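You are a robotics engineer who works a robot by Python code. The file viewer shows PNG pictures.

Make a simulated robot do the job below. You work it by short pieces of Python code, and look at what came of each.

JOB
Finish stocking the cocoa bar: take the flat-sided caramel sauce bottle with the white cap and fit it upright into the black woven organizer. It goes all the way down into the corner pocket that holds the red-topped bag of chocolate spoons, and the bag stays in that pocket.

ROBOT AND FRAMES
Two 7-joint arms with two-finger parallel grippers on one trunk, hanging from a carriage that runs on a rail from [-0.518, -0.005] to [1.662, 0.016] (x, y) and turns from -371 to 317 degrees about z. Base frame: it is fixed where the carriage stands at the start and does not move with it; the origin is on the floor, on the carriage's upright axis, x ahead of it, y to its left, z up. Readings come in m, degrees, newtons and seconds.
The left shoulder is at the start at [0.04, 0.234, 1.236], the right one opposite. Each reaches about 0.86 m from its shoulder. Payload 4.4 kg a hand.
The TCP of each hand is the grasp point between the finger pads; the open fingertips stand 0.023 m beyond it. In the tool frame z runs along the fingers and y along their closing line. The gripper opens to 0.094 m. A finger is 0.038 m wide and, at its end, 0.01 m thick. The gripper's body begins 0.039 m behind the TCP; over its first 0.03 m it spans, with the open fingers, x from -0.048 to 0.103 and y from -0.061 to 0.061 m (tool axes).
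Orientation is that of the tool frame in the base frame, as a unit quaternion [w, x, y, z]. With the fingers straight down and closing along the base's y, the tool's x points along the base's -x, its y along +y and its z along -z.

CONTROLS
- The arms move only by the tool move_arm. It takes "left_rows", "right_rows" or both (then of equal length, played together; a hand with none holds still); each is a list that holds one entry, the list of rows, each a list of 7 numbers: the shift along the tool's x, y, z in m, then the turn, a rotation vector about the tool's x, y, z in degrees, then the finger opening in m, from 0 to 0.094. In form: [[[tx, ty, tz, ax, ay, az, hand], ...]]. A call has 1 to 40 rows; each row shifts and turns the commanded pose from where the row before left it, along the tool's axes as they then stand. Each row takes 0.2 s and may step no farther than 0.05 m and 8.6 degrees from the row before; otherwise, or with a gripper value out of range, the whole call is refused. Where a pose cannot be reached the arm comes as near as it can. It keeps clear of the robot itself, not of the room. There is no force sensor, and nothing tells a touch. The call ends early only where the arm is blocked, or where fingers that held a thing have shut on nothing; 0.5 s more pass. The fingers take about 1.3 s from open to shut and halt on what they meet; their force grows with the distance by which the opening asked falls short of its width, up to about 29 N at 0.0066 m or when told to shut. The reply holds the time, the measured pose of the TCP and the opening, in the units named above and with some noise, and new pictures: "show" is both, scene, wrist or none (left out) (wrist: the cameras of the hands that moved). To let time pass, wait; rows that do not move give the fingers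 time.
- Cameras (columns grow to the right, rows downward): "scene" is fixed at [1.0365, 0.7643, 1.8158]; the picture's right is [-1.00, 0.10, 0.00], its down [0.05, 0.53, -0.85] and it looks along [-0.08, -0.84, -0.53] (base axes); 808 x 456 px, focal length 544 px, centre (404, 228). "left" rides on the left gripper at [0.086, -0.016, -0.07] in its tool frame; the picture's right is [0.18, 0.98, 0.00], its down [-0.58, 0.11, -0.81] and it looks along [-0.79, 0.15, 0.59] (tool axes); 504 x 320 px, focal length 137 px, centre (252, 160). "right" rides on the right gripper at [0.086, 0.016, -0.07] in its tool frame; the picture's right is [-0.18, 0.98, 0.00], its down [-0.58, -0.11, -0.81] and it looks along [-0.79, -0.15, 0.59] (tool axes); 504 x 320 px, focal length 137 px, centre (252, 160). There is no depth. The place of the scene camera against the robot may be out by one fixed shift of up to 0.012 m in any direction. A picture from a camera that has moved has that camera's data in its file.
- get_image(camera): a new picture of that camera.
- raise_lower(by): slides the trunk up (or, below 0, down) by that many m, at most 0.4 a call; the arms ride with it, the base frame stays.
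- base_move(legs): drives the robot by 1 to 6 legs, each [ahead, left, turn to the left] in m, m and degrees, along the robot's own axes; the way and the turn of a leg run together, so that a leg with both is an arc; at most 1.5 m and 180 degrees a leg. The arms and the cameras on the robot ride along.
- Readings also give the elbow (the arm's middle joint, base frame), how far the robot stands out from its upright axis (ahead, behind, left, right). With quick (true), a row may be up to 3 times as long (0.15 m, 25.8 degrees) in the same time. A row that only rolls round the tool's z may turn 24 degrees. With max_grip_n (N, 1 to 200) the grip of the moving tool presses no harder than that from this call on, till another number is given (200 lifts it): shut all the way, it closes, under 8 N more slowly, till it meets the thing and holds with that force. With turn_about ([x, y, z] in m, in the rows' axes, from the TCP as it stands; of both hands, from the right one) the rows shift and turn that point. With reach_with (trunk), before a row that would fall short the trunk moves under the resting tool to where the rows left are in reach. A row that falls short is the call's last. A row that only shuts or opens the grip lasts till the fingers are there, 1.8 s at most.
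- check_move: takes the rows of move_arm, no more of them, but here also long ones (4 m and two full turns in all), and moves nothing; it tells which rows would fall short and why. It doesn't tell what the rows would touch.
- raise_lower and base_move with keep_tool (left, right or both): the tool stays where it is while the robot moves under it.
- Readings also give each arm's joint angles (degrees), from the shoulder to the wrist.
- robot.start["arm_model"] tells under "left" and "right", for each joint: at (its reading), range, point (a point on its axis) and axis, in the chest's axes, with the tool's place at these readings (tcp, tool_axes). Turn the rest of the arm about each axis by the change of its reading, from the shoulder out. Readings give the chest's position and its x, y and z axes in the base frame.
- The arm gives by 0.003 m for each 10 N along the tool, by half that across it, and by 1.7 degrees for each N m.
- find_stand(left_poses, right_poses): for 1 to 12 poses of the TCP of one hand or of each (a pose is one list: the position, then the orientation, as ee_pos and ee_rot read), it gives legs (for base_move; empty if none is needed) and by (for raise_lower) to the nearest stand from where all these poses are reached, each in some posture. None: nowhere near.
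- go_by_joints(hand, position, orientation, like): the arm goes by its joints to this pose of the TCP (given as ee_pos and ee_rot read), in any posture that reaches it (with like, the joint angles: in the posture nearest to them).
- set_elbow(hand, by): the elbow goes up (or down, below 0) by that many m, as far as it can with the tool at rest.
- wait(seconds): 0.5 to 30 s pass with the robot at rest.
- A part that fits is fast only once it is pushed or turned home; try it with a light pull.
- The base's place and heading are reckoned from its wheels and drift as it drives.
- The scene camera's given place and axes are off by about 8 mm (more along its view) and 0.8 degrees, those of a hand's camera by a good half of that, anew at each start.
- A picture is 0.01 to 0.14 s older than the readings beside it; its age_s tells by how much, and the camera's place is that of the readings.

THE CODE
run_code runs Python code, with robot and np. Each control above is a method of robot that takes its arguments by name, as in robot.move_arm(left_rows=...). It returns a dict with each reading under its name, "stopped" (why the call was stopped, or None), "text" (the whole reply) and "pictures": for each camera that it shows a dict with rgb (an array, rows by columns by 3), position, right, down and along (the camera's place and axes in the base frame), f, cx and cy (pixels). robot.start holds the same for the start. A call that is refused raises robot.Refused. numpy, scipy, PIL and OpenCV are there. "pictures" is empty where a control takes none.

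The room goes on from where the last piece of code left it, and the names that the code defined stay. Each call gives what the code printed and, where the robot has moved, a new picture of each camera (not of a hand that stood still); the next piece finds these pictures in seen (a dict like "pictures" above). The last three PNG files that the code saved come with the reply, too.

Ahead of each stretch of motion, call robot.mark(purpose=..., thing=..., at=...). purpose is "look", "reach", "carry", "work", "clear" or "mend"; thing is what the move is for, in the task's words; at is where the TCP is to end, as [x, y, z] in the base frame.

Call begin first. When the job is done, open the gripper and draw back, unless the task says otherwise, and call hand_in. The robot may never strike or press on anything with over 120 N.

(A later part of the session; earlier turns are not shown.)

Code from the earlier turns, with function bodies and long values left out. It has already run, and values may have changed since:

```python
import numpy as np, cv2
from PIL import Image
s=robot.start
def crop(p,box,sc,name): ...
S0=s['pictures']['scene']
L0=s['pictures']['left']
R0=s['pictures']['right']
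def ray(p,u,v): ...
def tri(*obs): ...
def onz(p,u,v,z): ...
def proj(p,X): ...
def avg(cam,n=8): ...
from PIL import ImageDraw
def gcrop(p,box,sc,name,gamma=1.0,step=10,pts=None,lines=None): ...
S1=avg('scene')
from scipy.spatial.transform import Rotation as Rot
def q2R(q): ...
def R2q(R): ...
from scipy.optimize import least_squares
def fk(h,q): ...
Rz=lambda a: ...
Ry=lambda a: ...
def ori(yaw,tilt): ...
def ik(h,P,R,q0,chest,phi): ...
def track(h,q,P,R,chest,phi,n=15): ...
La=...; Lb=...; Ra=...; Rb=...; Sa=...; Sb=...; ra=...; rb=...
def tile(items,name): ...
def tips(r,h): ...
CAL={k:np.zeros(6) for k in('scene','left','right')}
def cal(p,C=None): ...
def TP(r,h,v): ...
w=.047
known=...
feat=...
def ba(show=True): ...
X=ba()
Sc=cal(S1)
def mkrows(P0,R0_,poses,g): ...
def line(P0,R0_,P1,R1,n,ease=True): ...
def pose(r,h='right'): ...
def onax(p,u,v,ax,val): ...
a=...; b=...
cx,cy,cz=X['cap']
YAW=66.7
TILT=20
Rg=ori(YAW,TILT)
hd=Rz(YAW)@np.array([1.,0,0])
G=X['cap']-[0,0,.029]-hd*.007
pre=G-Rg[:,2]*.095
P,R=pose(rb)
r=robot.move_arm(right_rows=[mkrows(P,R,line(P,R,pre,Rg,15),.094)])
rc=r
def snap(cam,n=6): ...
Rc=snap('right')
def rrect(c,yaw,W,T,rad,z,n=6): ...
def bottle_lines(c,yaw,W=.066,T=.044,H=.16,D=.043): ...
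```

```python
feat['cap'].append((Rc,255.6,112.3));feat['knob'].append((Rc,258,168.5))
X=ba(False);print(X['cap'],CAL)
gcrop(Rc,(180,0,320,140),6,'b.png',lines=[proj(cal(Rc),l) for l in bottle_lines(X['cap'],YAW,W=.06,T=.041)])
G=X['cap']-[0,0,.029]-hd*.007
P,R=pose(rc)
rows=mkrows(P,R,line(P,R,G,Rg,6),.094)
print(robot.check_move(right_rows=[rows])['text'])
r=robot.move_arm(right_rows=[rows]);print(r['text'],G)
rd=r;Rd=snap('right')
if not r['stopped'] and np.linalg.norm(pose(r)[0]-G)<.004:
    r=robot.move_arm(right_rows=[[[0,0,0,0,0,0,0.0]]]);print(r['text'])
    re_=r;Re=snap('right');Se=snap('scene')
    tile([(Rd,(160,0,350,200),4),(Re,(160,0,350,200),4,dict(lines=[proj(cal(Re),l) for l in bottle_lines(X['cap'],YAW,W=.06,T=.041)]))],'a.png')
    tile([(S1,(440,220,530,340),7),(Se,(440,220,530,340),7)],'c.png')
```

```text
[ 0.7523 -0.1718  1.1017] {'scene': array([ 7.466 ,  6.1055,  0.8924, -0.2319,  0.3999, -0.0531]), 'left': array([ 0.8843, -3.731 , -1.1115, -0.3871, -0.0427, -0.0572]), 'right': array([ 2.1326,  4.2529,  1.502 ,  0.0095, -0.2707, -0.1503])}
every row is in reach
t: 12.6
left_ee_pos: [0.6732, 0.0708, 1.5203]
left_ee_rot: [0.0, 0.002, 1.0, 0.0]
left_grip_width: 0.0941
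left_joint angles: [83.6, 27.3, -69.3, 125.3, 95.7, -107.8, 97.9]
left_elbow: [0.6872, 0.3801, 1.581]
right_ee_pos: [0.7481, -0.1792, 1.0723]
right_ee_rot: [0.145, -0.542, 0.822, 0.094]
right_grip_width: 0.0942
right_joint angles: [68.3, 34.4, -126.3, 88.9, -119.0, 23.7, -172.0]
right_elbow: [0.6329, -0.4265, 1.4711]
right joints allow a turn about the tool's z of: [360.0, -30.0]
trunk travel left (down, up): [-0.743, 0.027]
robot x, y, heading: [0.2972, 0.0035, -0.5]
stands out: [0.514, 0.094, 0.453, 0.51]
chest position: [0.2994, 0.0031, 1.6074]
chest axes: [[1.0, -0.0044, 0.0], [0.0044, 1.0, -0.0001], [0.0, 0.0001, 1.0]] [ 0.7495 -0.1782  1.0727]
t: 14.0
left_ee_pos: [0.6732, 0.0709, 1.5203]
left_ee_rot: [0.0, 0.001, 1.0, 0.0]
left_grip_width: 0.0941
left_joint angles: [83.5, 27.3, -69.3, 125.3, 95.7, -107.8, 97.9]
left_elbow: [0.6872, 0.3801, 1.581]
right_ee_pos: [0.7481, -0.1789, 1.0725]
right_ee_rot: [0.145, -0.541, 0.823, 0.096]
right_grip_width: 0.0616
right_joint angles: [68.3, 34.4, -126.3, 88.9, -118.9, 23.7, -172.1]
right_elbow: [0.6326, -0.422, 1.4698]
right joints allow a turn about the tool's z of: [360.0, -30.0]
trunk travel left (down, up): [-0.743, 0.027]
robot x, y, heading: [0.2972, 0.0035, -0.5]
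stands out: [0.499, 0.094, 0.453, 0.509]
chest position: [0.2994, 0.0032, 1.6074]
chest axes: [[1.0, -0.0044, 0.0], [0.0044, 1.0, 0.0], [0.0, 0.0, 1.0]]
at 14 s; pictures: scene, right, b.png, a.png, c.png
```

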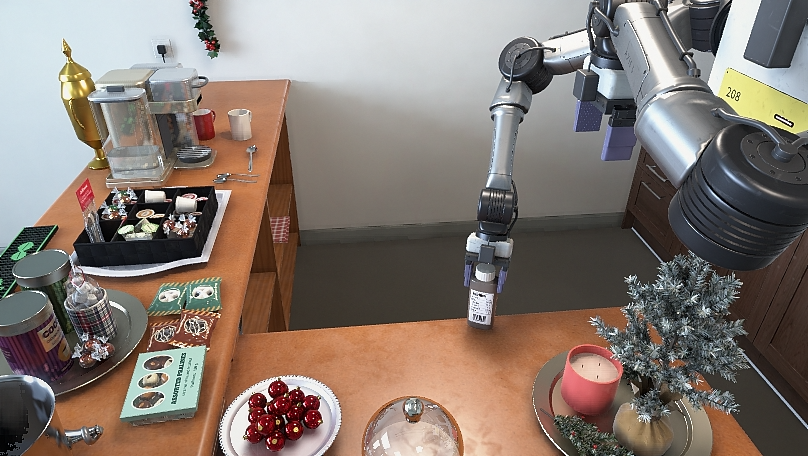

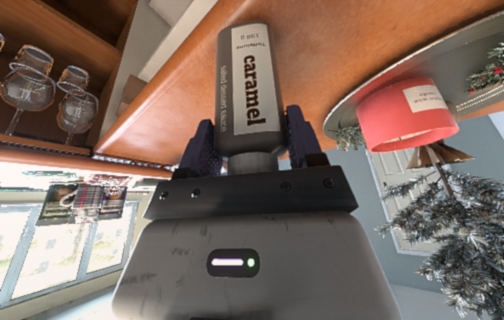

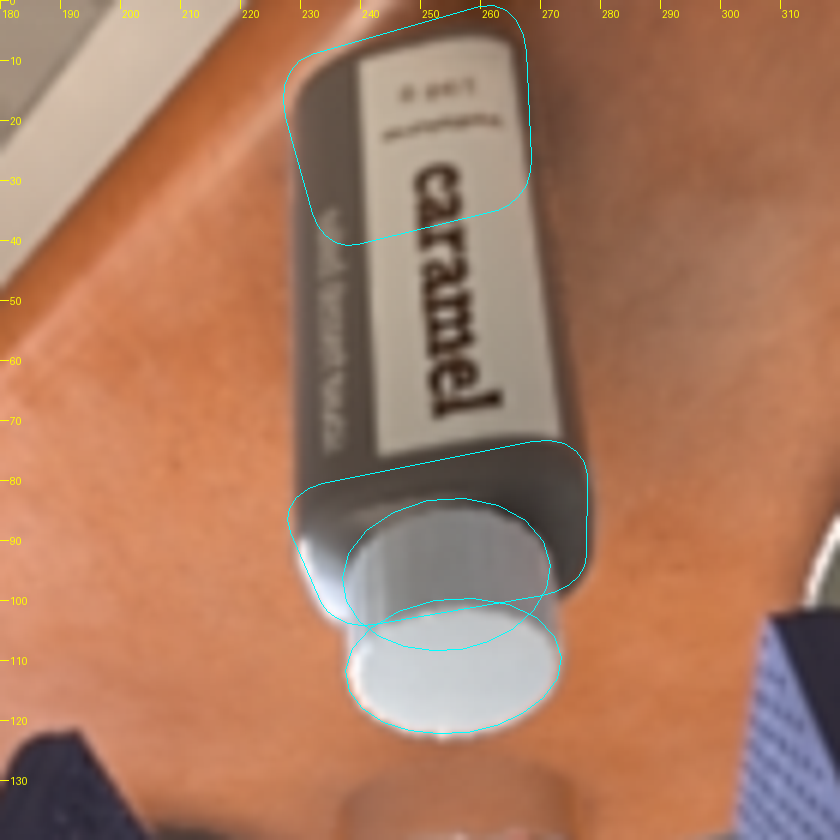

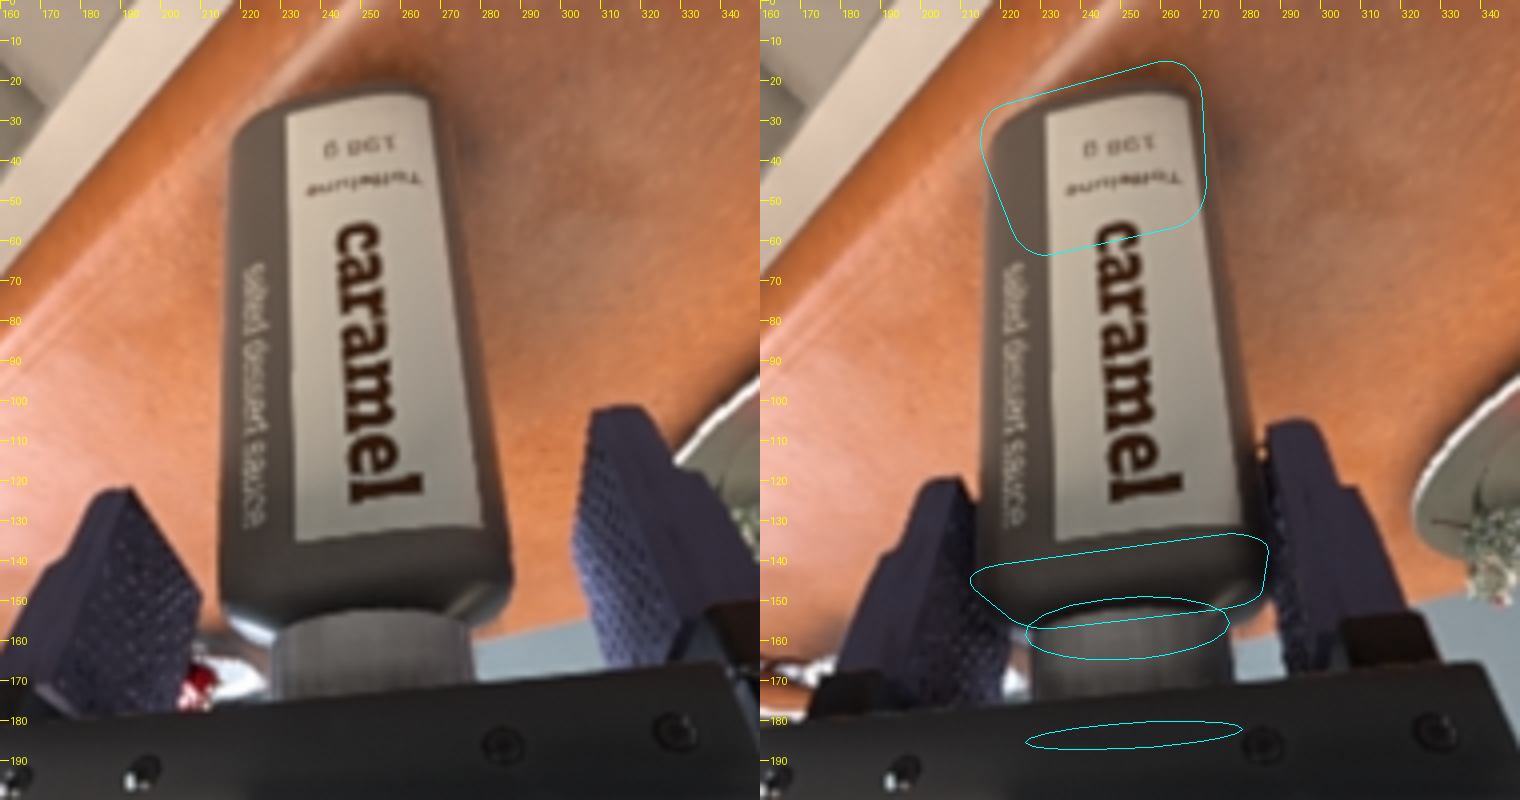

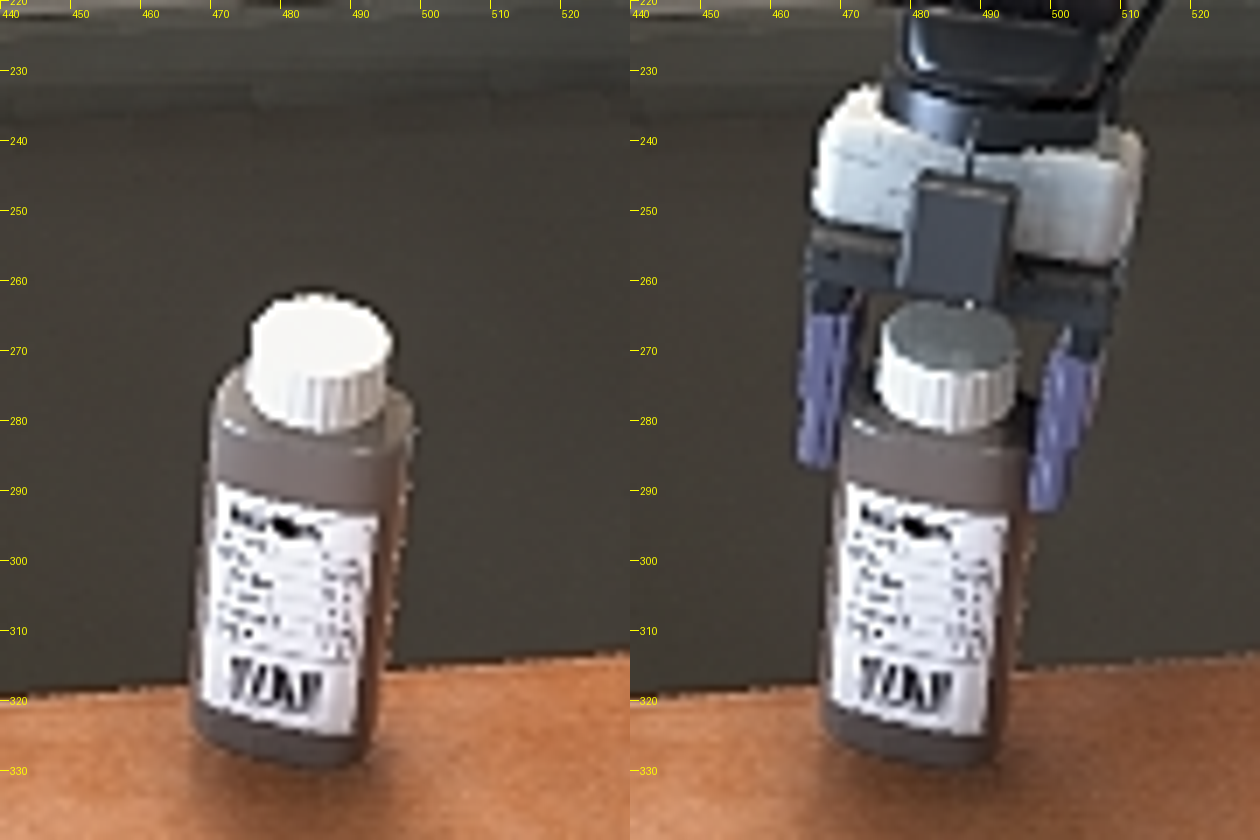

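```python
feat['lb']=[(Rc,239.8,10.3),(Rd,231.3,28.7)];feat['lt']=[(Rc,243,76),(Rd,234,135.3)]
Pg,Rg_=pose(re_)
for n in('lb','lt'):
    x,e=tri(*[(cal(p),u,v) for p,u,v in feat[n]]);print(n,x,e,Rz(-YAW)@(x-X['cap']),Rz(-YAW)@(x-Pg))
up=Pg+[0,0,.29]
rows=mkrows(Pg,Rg_,line(Pg,Rg_,up,Rg_,11),0.0)
c=robot.check_move(right_rows=[rows]);print(c['text'])
if 'every row' in c['text']:
    robot.mark(purpose='carry',thing='caramel sauce bottle',at=[1.637,-0.443,1.145])
    r=robot.move_arm(right_rows=[rows]);print(r['text']);rf=r
    Rf=snap('right');Sf=snap('scene');Lf=snap('left')
    c=X['cap']+pose(r)[0]-Pg
    tile([(Re,(160,0,350,200),4),(Rf,(160,0,350,200),4)],'a.png')
    u,v=proj(cal(Sf),c).astype(int);u2,v2=proj(cal(Lf),c-[0,0,.08]).astype(int);print(u2,v2)
    tile([(Sf,(u-45,v-25,u+35,v+105),7,dict(lines=[proj(cal(Sf),l) for l in bottle_lines(c,YAW,W=.062,T=.041)])),(Lf,(0,0,200,200),4.5,dict(lines=[proj(cal(Lf),l) for l in bottle_lines(c,YAW,W=.062,T=.041)]))],'b.png')
```

```text
lb [ 0.7513 -0.196   0.9532] [0.0004, 0.0004] [-0.0226 -0.0087 -0.1486] [-0.0144 -0.0097 -0.1193]
lt [ 0.7521 -0.1949  1.0666] [0.0002, 0.0002] [-0.0212 -0.009  -0.0351] [-0.0131 -0.01   -0.0059]
every row is in reach
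t: 16.8
left_ee_pos: [0.6731, 0.0709, 1.5204]
left_ee_rot: [0.0, 0.001, 1.0, 0.0]
left_grip_width: 0.0941
left_joint angles: [83.5, 27.2, -69.1, 125.3, 95.7, -108.0, 98.0]
left_elbow: [0.6853, 0.3816, 1.5757]
right_ee_pos: [0.7464, -0.1779, 1.3651]
right_ee_rot: [0.145, -0.542, 0.823, 0.095]
right_grip_width: 0.0616
right_joint angles: [119.9, 36.9, -146.7, 121.6, -89.6, 26.8, -173.1]
right_elbow: [0.6175, -0.4437, 1.7365]
right joints allow a turn about the tool's z of: [340.0, 0.0]
trunk travel left (down, up): [-0.743, 0.027]
robot x, y, heading: [0.2972, 0.0035, -0.5]
stands out: [0.498, 0.094, 0.452, 0.526]
chest position: [0.2992, 0.0046, 1.6057]
chest axes: [[1.0, -0.0045, -0.0001], [0.0045, 1.0, 0.0], [0.0001, 0.0, 1.0]]
119 82
at 17 s; pictures: scene, right, a.png, b.png
```

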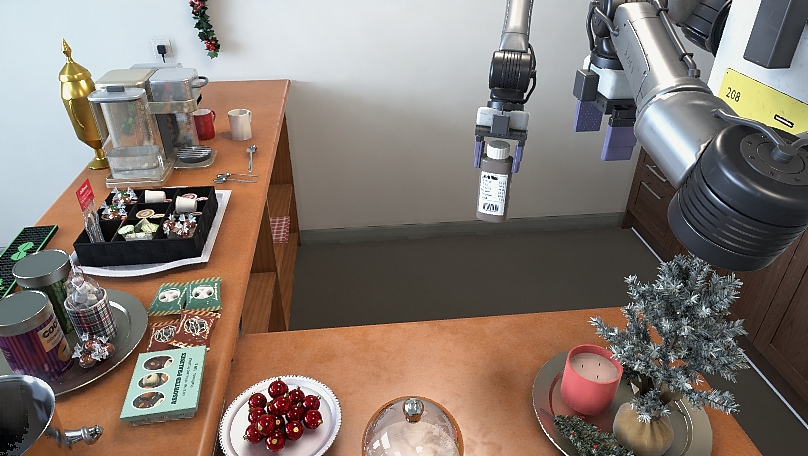

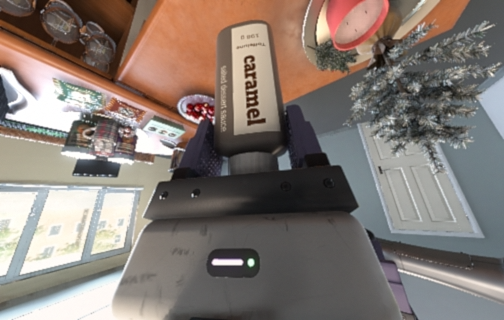

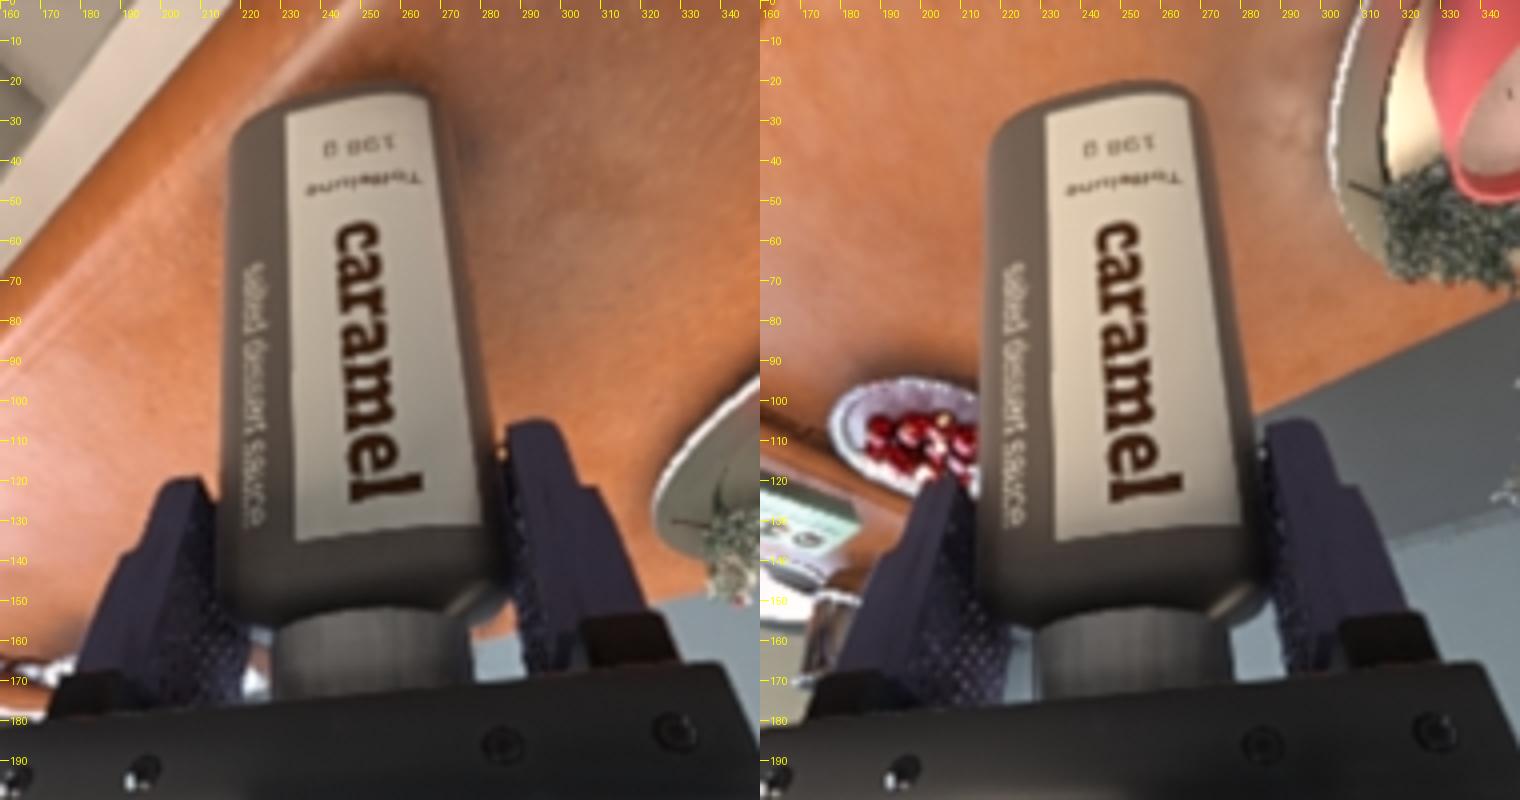

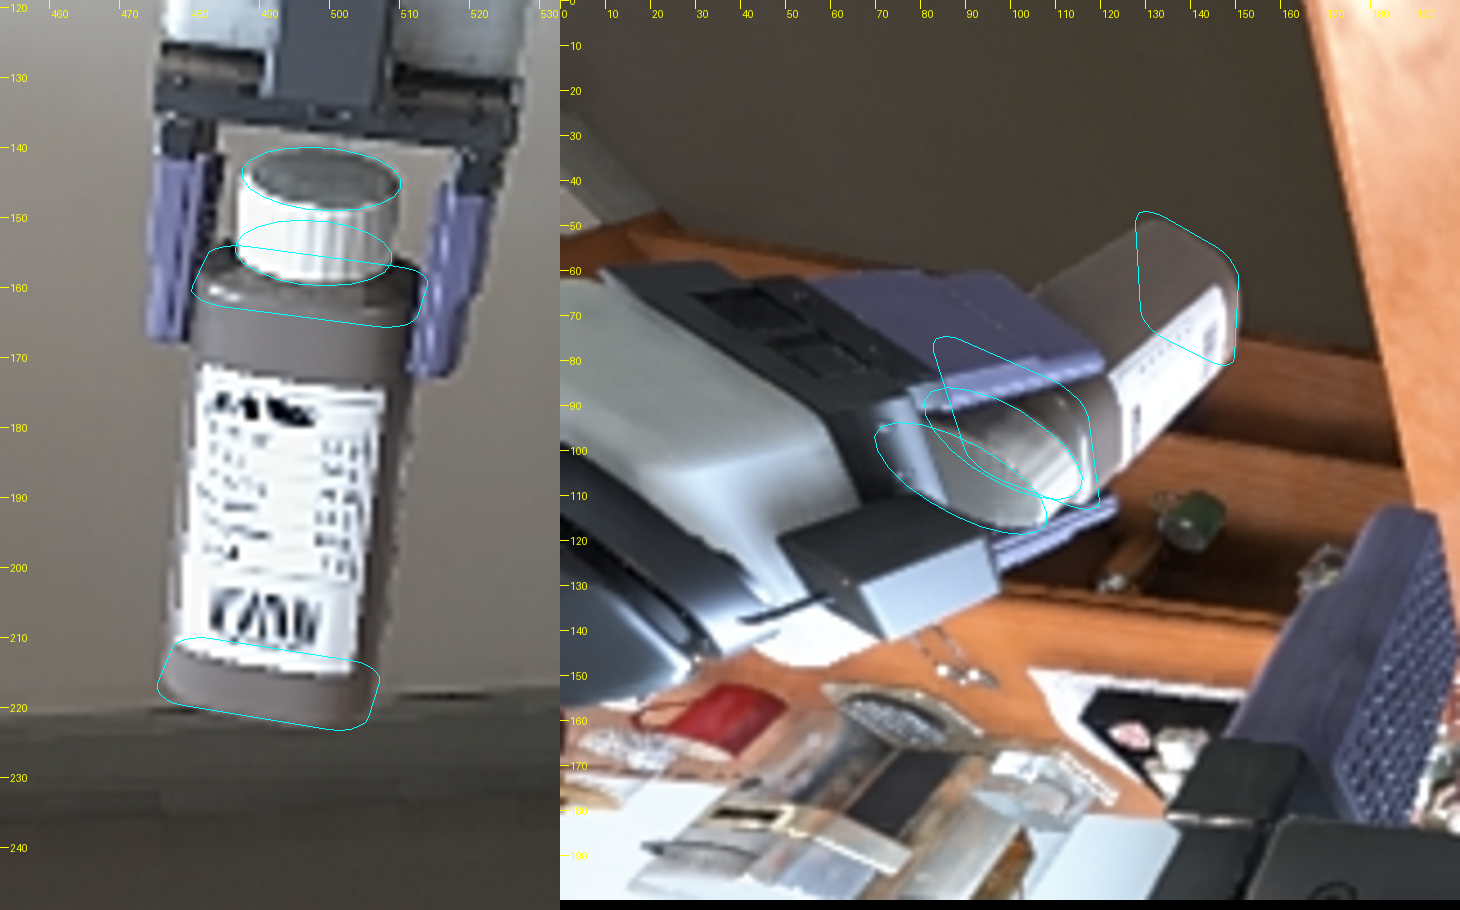

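```python
ch=np.array(rf['chest position'])
def trunk_lines(ch,phi=0):
    return [np.array([[.094,-.14,z],[.094,.14,z],[-.094,.14,z],[-.094,-.14,z],[.094,-.14,z]])@Rz(phi).T+ch for z in(-.1,-.15,-.2,-.25)]
gcrop(Sf,(620,0,808,300),4,'a.png',0.6,step=20,lines=[proj(cal(Sf),l) for l in trunk_lines(ch)])
tile([(S1,(700,170,808,380),5,dict(gamma=.6,lines=[proj(cal(S1),l) for l in trunk_lines(np.array(s['chest position']))])),(Sa,(660,0,808,300),3.5,dict(gamma=.6,step=20,lines=[proj(cal(S1),l) for l in trunk_lines(np.array(ra['chest position']))]))],'b.png')
tile([(Rf,(330,0,504,320),3.5,dict(gamma=.7,step=20)),(Rc,(330,0,504,320),3.5,dict(gamma=.7,step=20))],'c.png')
print(tri((cal(Rf),440,172),(cal(S1),706,241)))
```

```text
(array([0.5262, 0.1573, 1.3738]), [0.0027, 0.0027])
at 17 s; pictures: a.png, b.png, c.png
```

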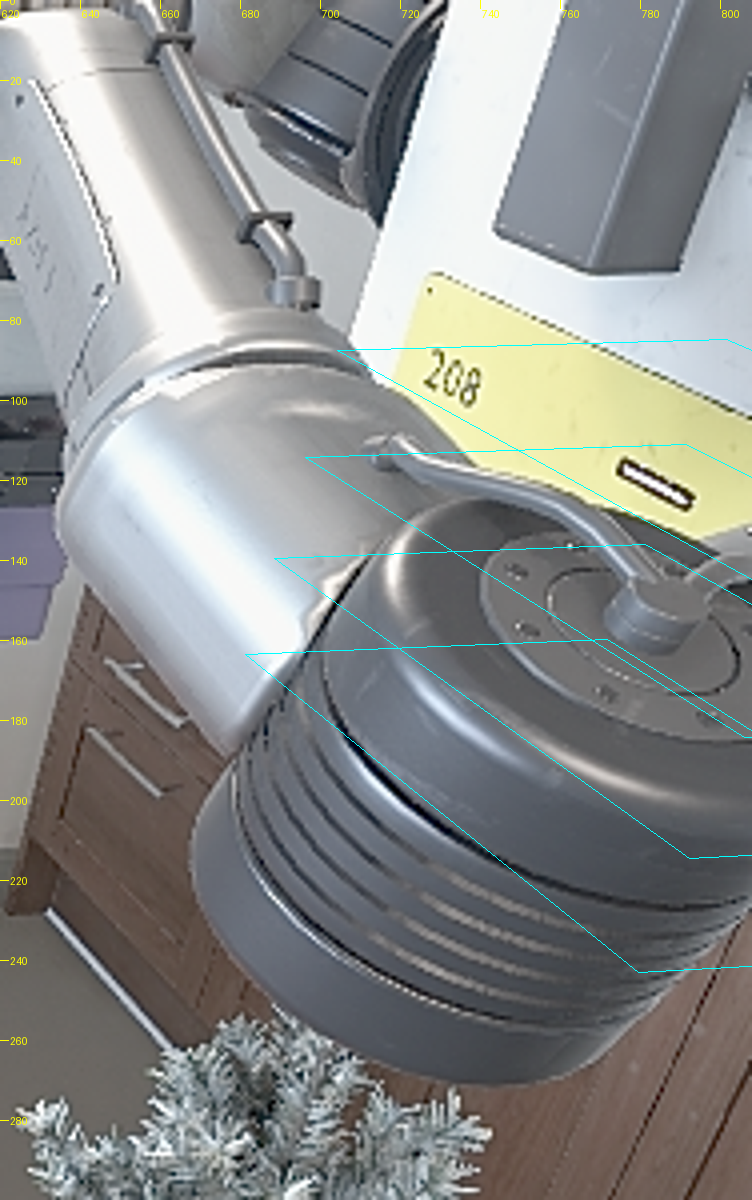

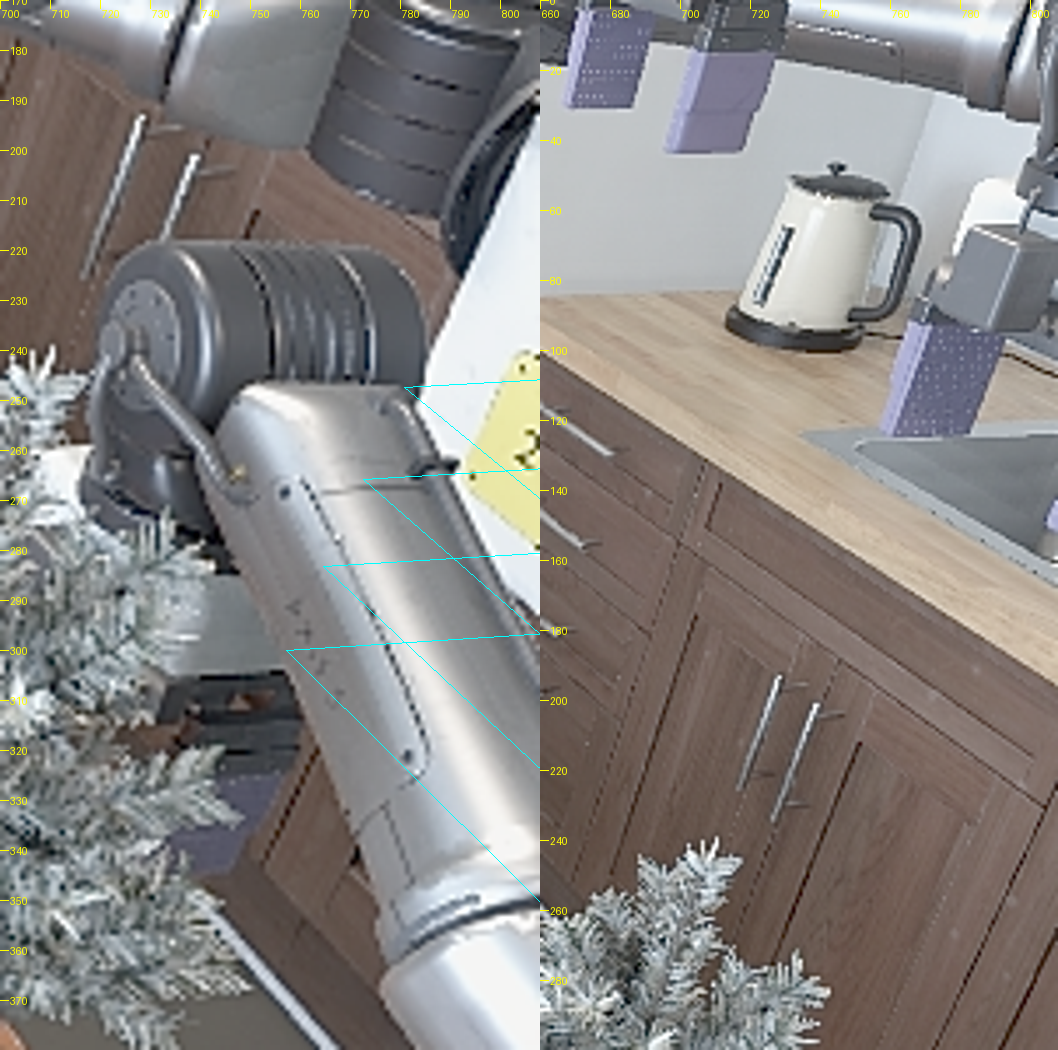

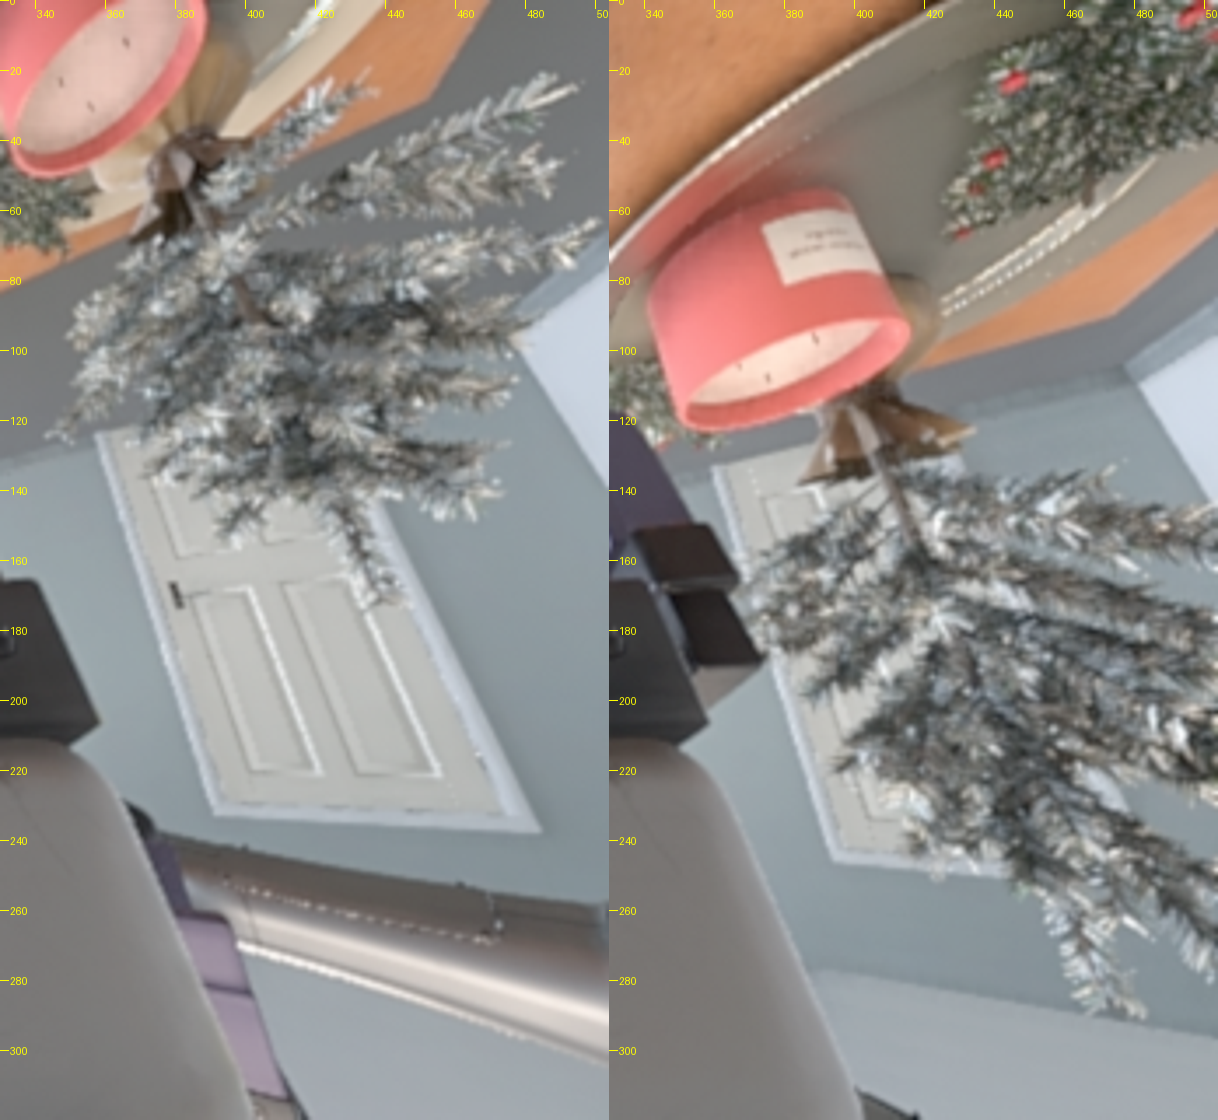

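```python
r=robot.base_move(legs=[[0.36,0,0],[0.82,0.308,-62]]);print(r['text']);rg=r
Rg2=snap('right',8);Sg=snap('scene',8);Lg=snap('left',8)
gcrop(Rg2,(0,0,504,320),3,'a.png',.6,step=20);gcrop(Lg,(0,0,504,320),3,'b.png',.6,step=20)
```

```text
t: 23.4
left_ee_pos: [1.7025, -0.2852, 1.5187]
left_ee_rot: [-0.001, 0.52, 0.854, 0.0]
left_grip_width: 0.0941
left_joint angles: [83.5, 27.2, -69.1, 125.3, 95.7, -108.0, 98.0]
left_elbow: [1.9854, -0.1527, 1.577]
right_ee_pos: [1.5162, -0.4684, 1.3632]
right_ee_rot: [0.173, -0.037, 0.984, 0.006]
right_grip_width: 0.0616
right_joint angles: [119.9, 36.9, -146.7, 121.6, -89.7, 26.8, -173.0]
right_elbow: [1.2227, -0.4768, 1.7389]
trunk travel left (down, up): [-0.743, 0.027]
robot x, y, heading: [1.4635, 0.0132, -62.4]
stands out: [0.499, 0.094, 0.452, 0.526]
chest position: [1.4697, 0.0138, 1.6063]
chest axes: [[0.4601, -0.8879, 0.0], [0.8879, 0.4601, -0.0001], [0.0001, 0.0, 1.0]]
cut short: leg 2
at 23 s; pictures: scene, right, left, a.png, b.png
```

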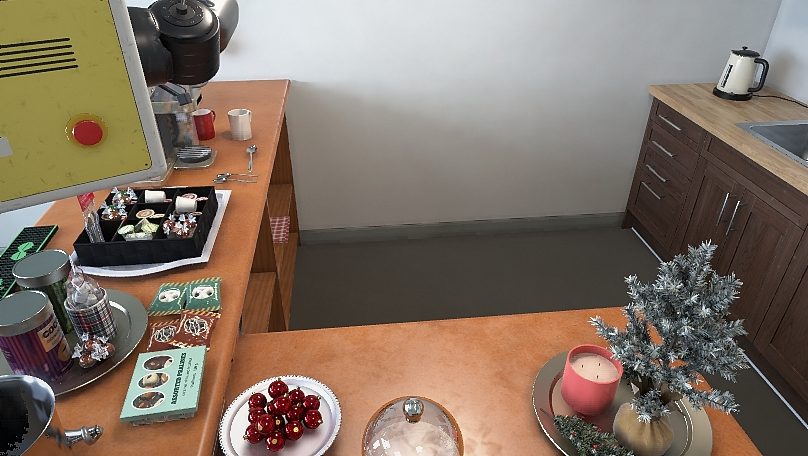

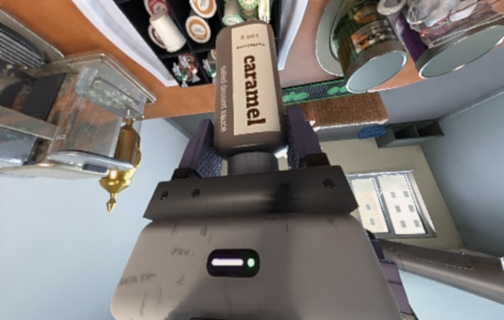

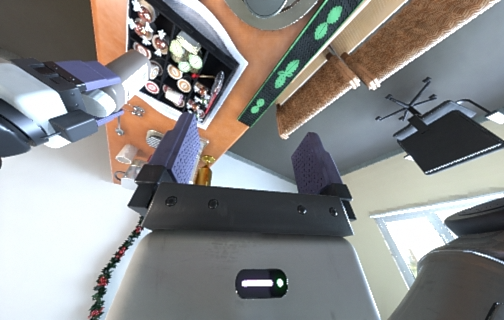

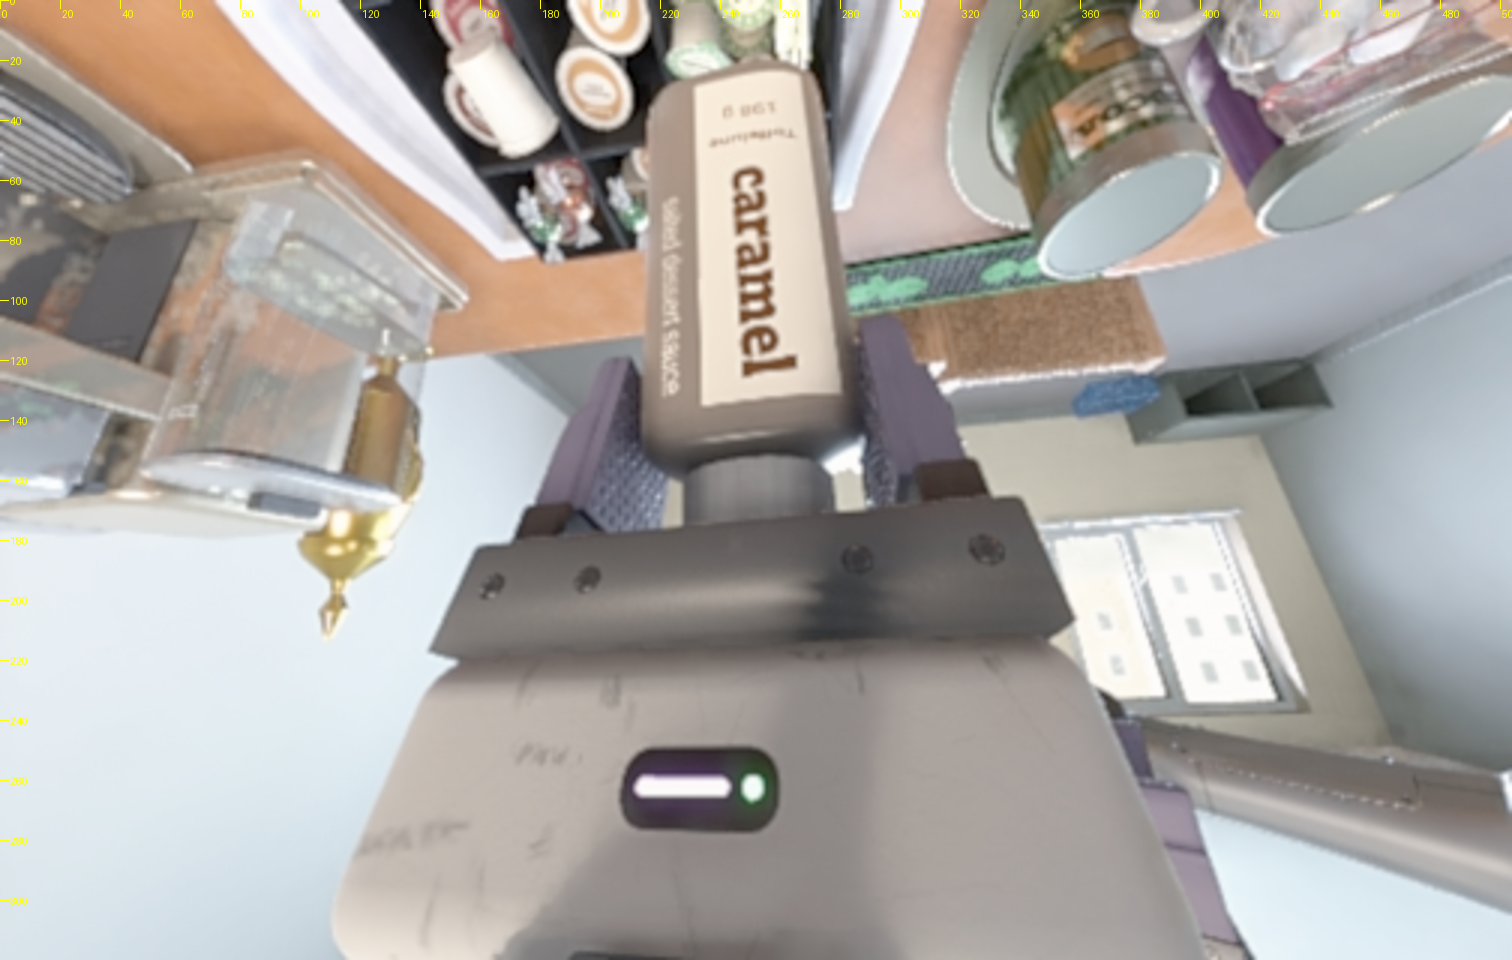

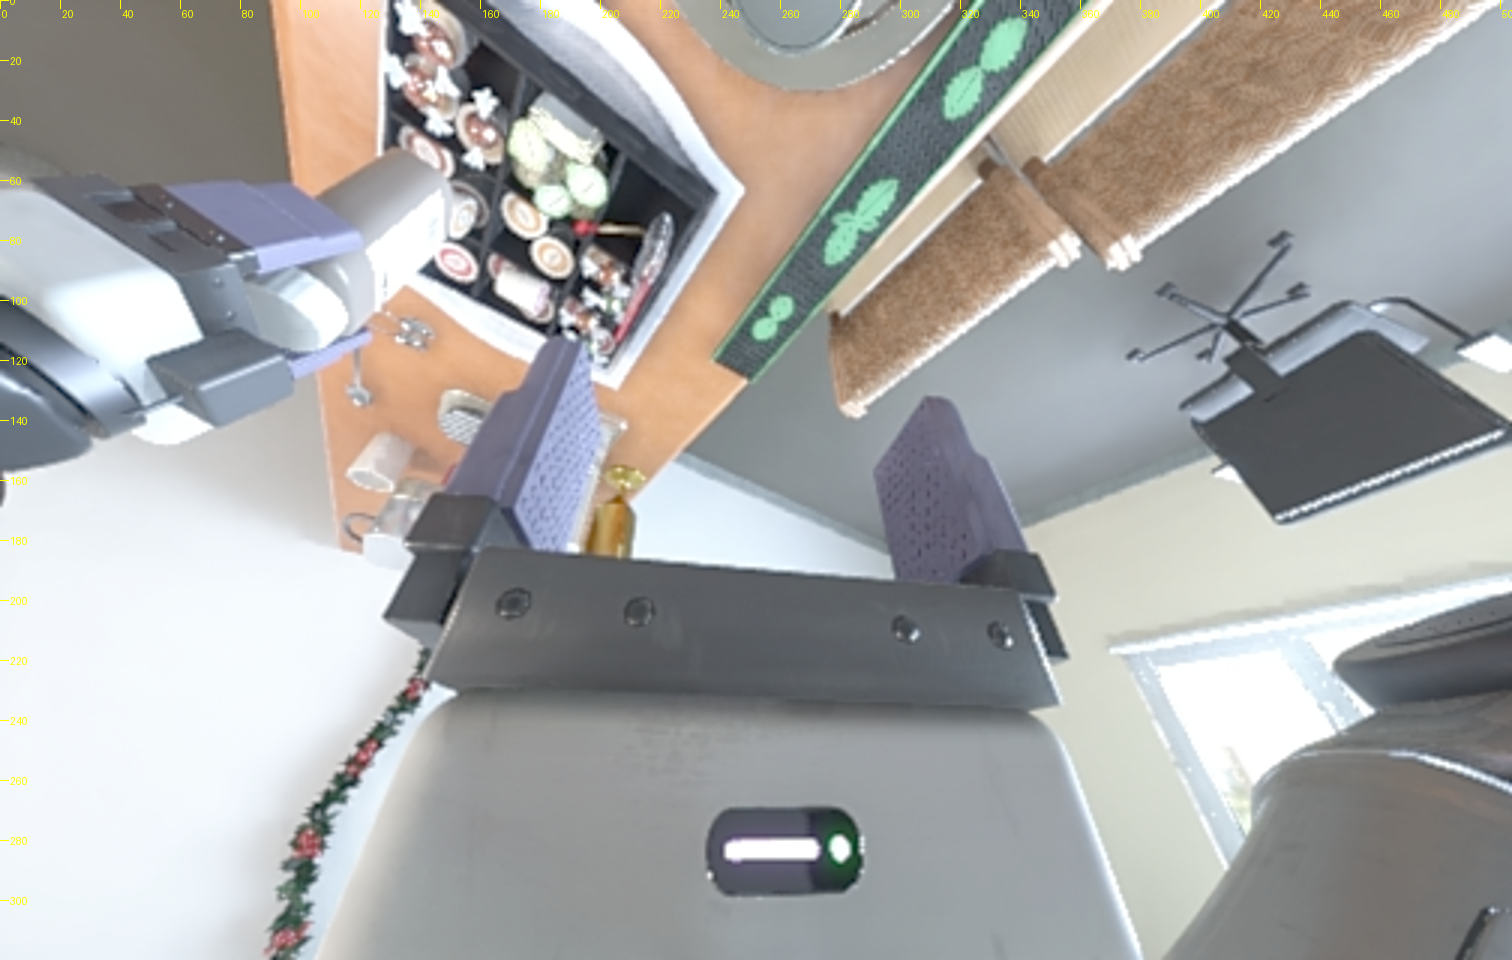

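```python
Lg=snap('left',20)
gcrop(Lg,(175,40,255,130),12,'a.png',.55)
gcrop(Sg,(65,185,155,270),12,'b.png',.5)
def rect(p,z,x0,x1,y0,y1,res=.0004,gamma=.55):
    p=cal(p);xs=np.arange(x1,x0,-res);ys=np.arange(y0,y1,res);XX,YY=np.meshgrid(xs,ys)
    uv=proj(p,np.c_[XX.ravel(),YY.ravel(),np.full(XX.size,z)]).astype(np.float32)-.5
    a=(255*(p['rgb']/255.)**gamma).astype(np.uint8)
    im=Image.fromarray(cv2.remap(a,uv[:,0].reshape(XX.shape),uv[:,1].reshape(XX.shape),cv2.INTER_CUBIC));d=ImageDraw.Draw(im)
    for x in np.arange(np.ceil(x0*50)/50,x1,.02):u=(x1-x)/res;d.line([u,0,u,10],fill=(255,255,0));d.text((u+2,10),'%.2f'%x,fill=(255,255,0))
    for y in np.arange(np.ceil(y0*50)/50,y1,.02):v=(y-y0)/res;d.line([0,v,10,v],fill=(255,0,0));d.text((12,v-5),'%.2f'%y,fill=(255,0,0))
    return im
def hcat(ims,name):
    o=Image.new('RGB',(sum(i.width for i in ims),max(i.height for i in ims)));x=0
    for i in ims:o.paste(i,(x,0));x+=i.width
    o.save(name)
hcat([rect(Lg,1.08,1.52,1.76,-.70,-.35),rect(S1,1.08,1.52,1.76,-.70,-.35),rect(Rg2,1.08,1.52,1.76,-.70,-.35)],'c.png')
```

```text
at 23 s; pictures: a.png, b.png, c.png
```

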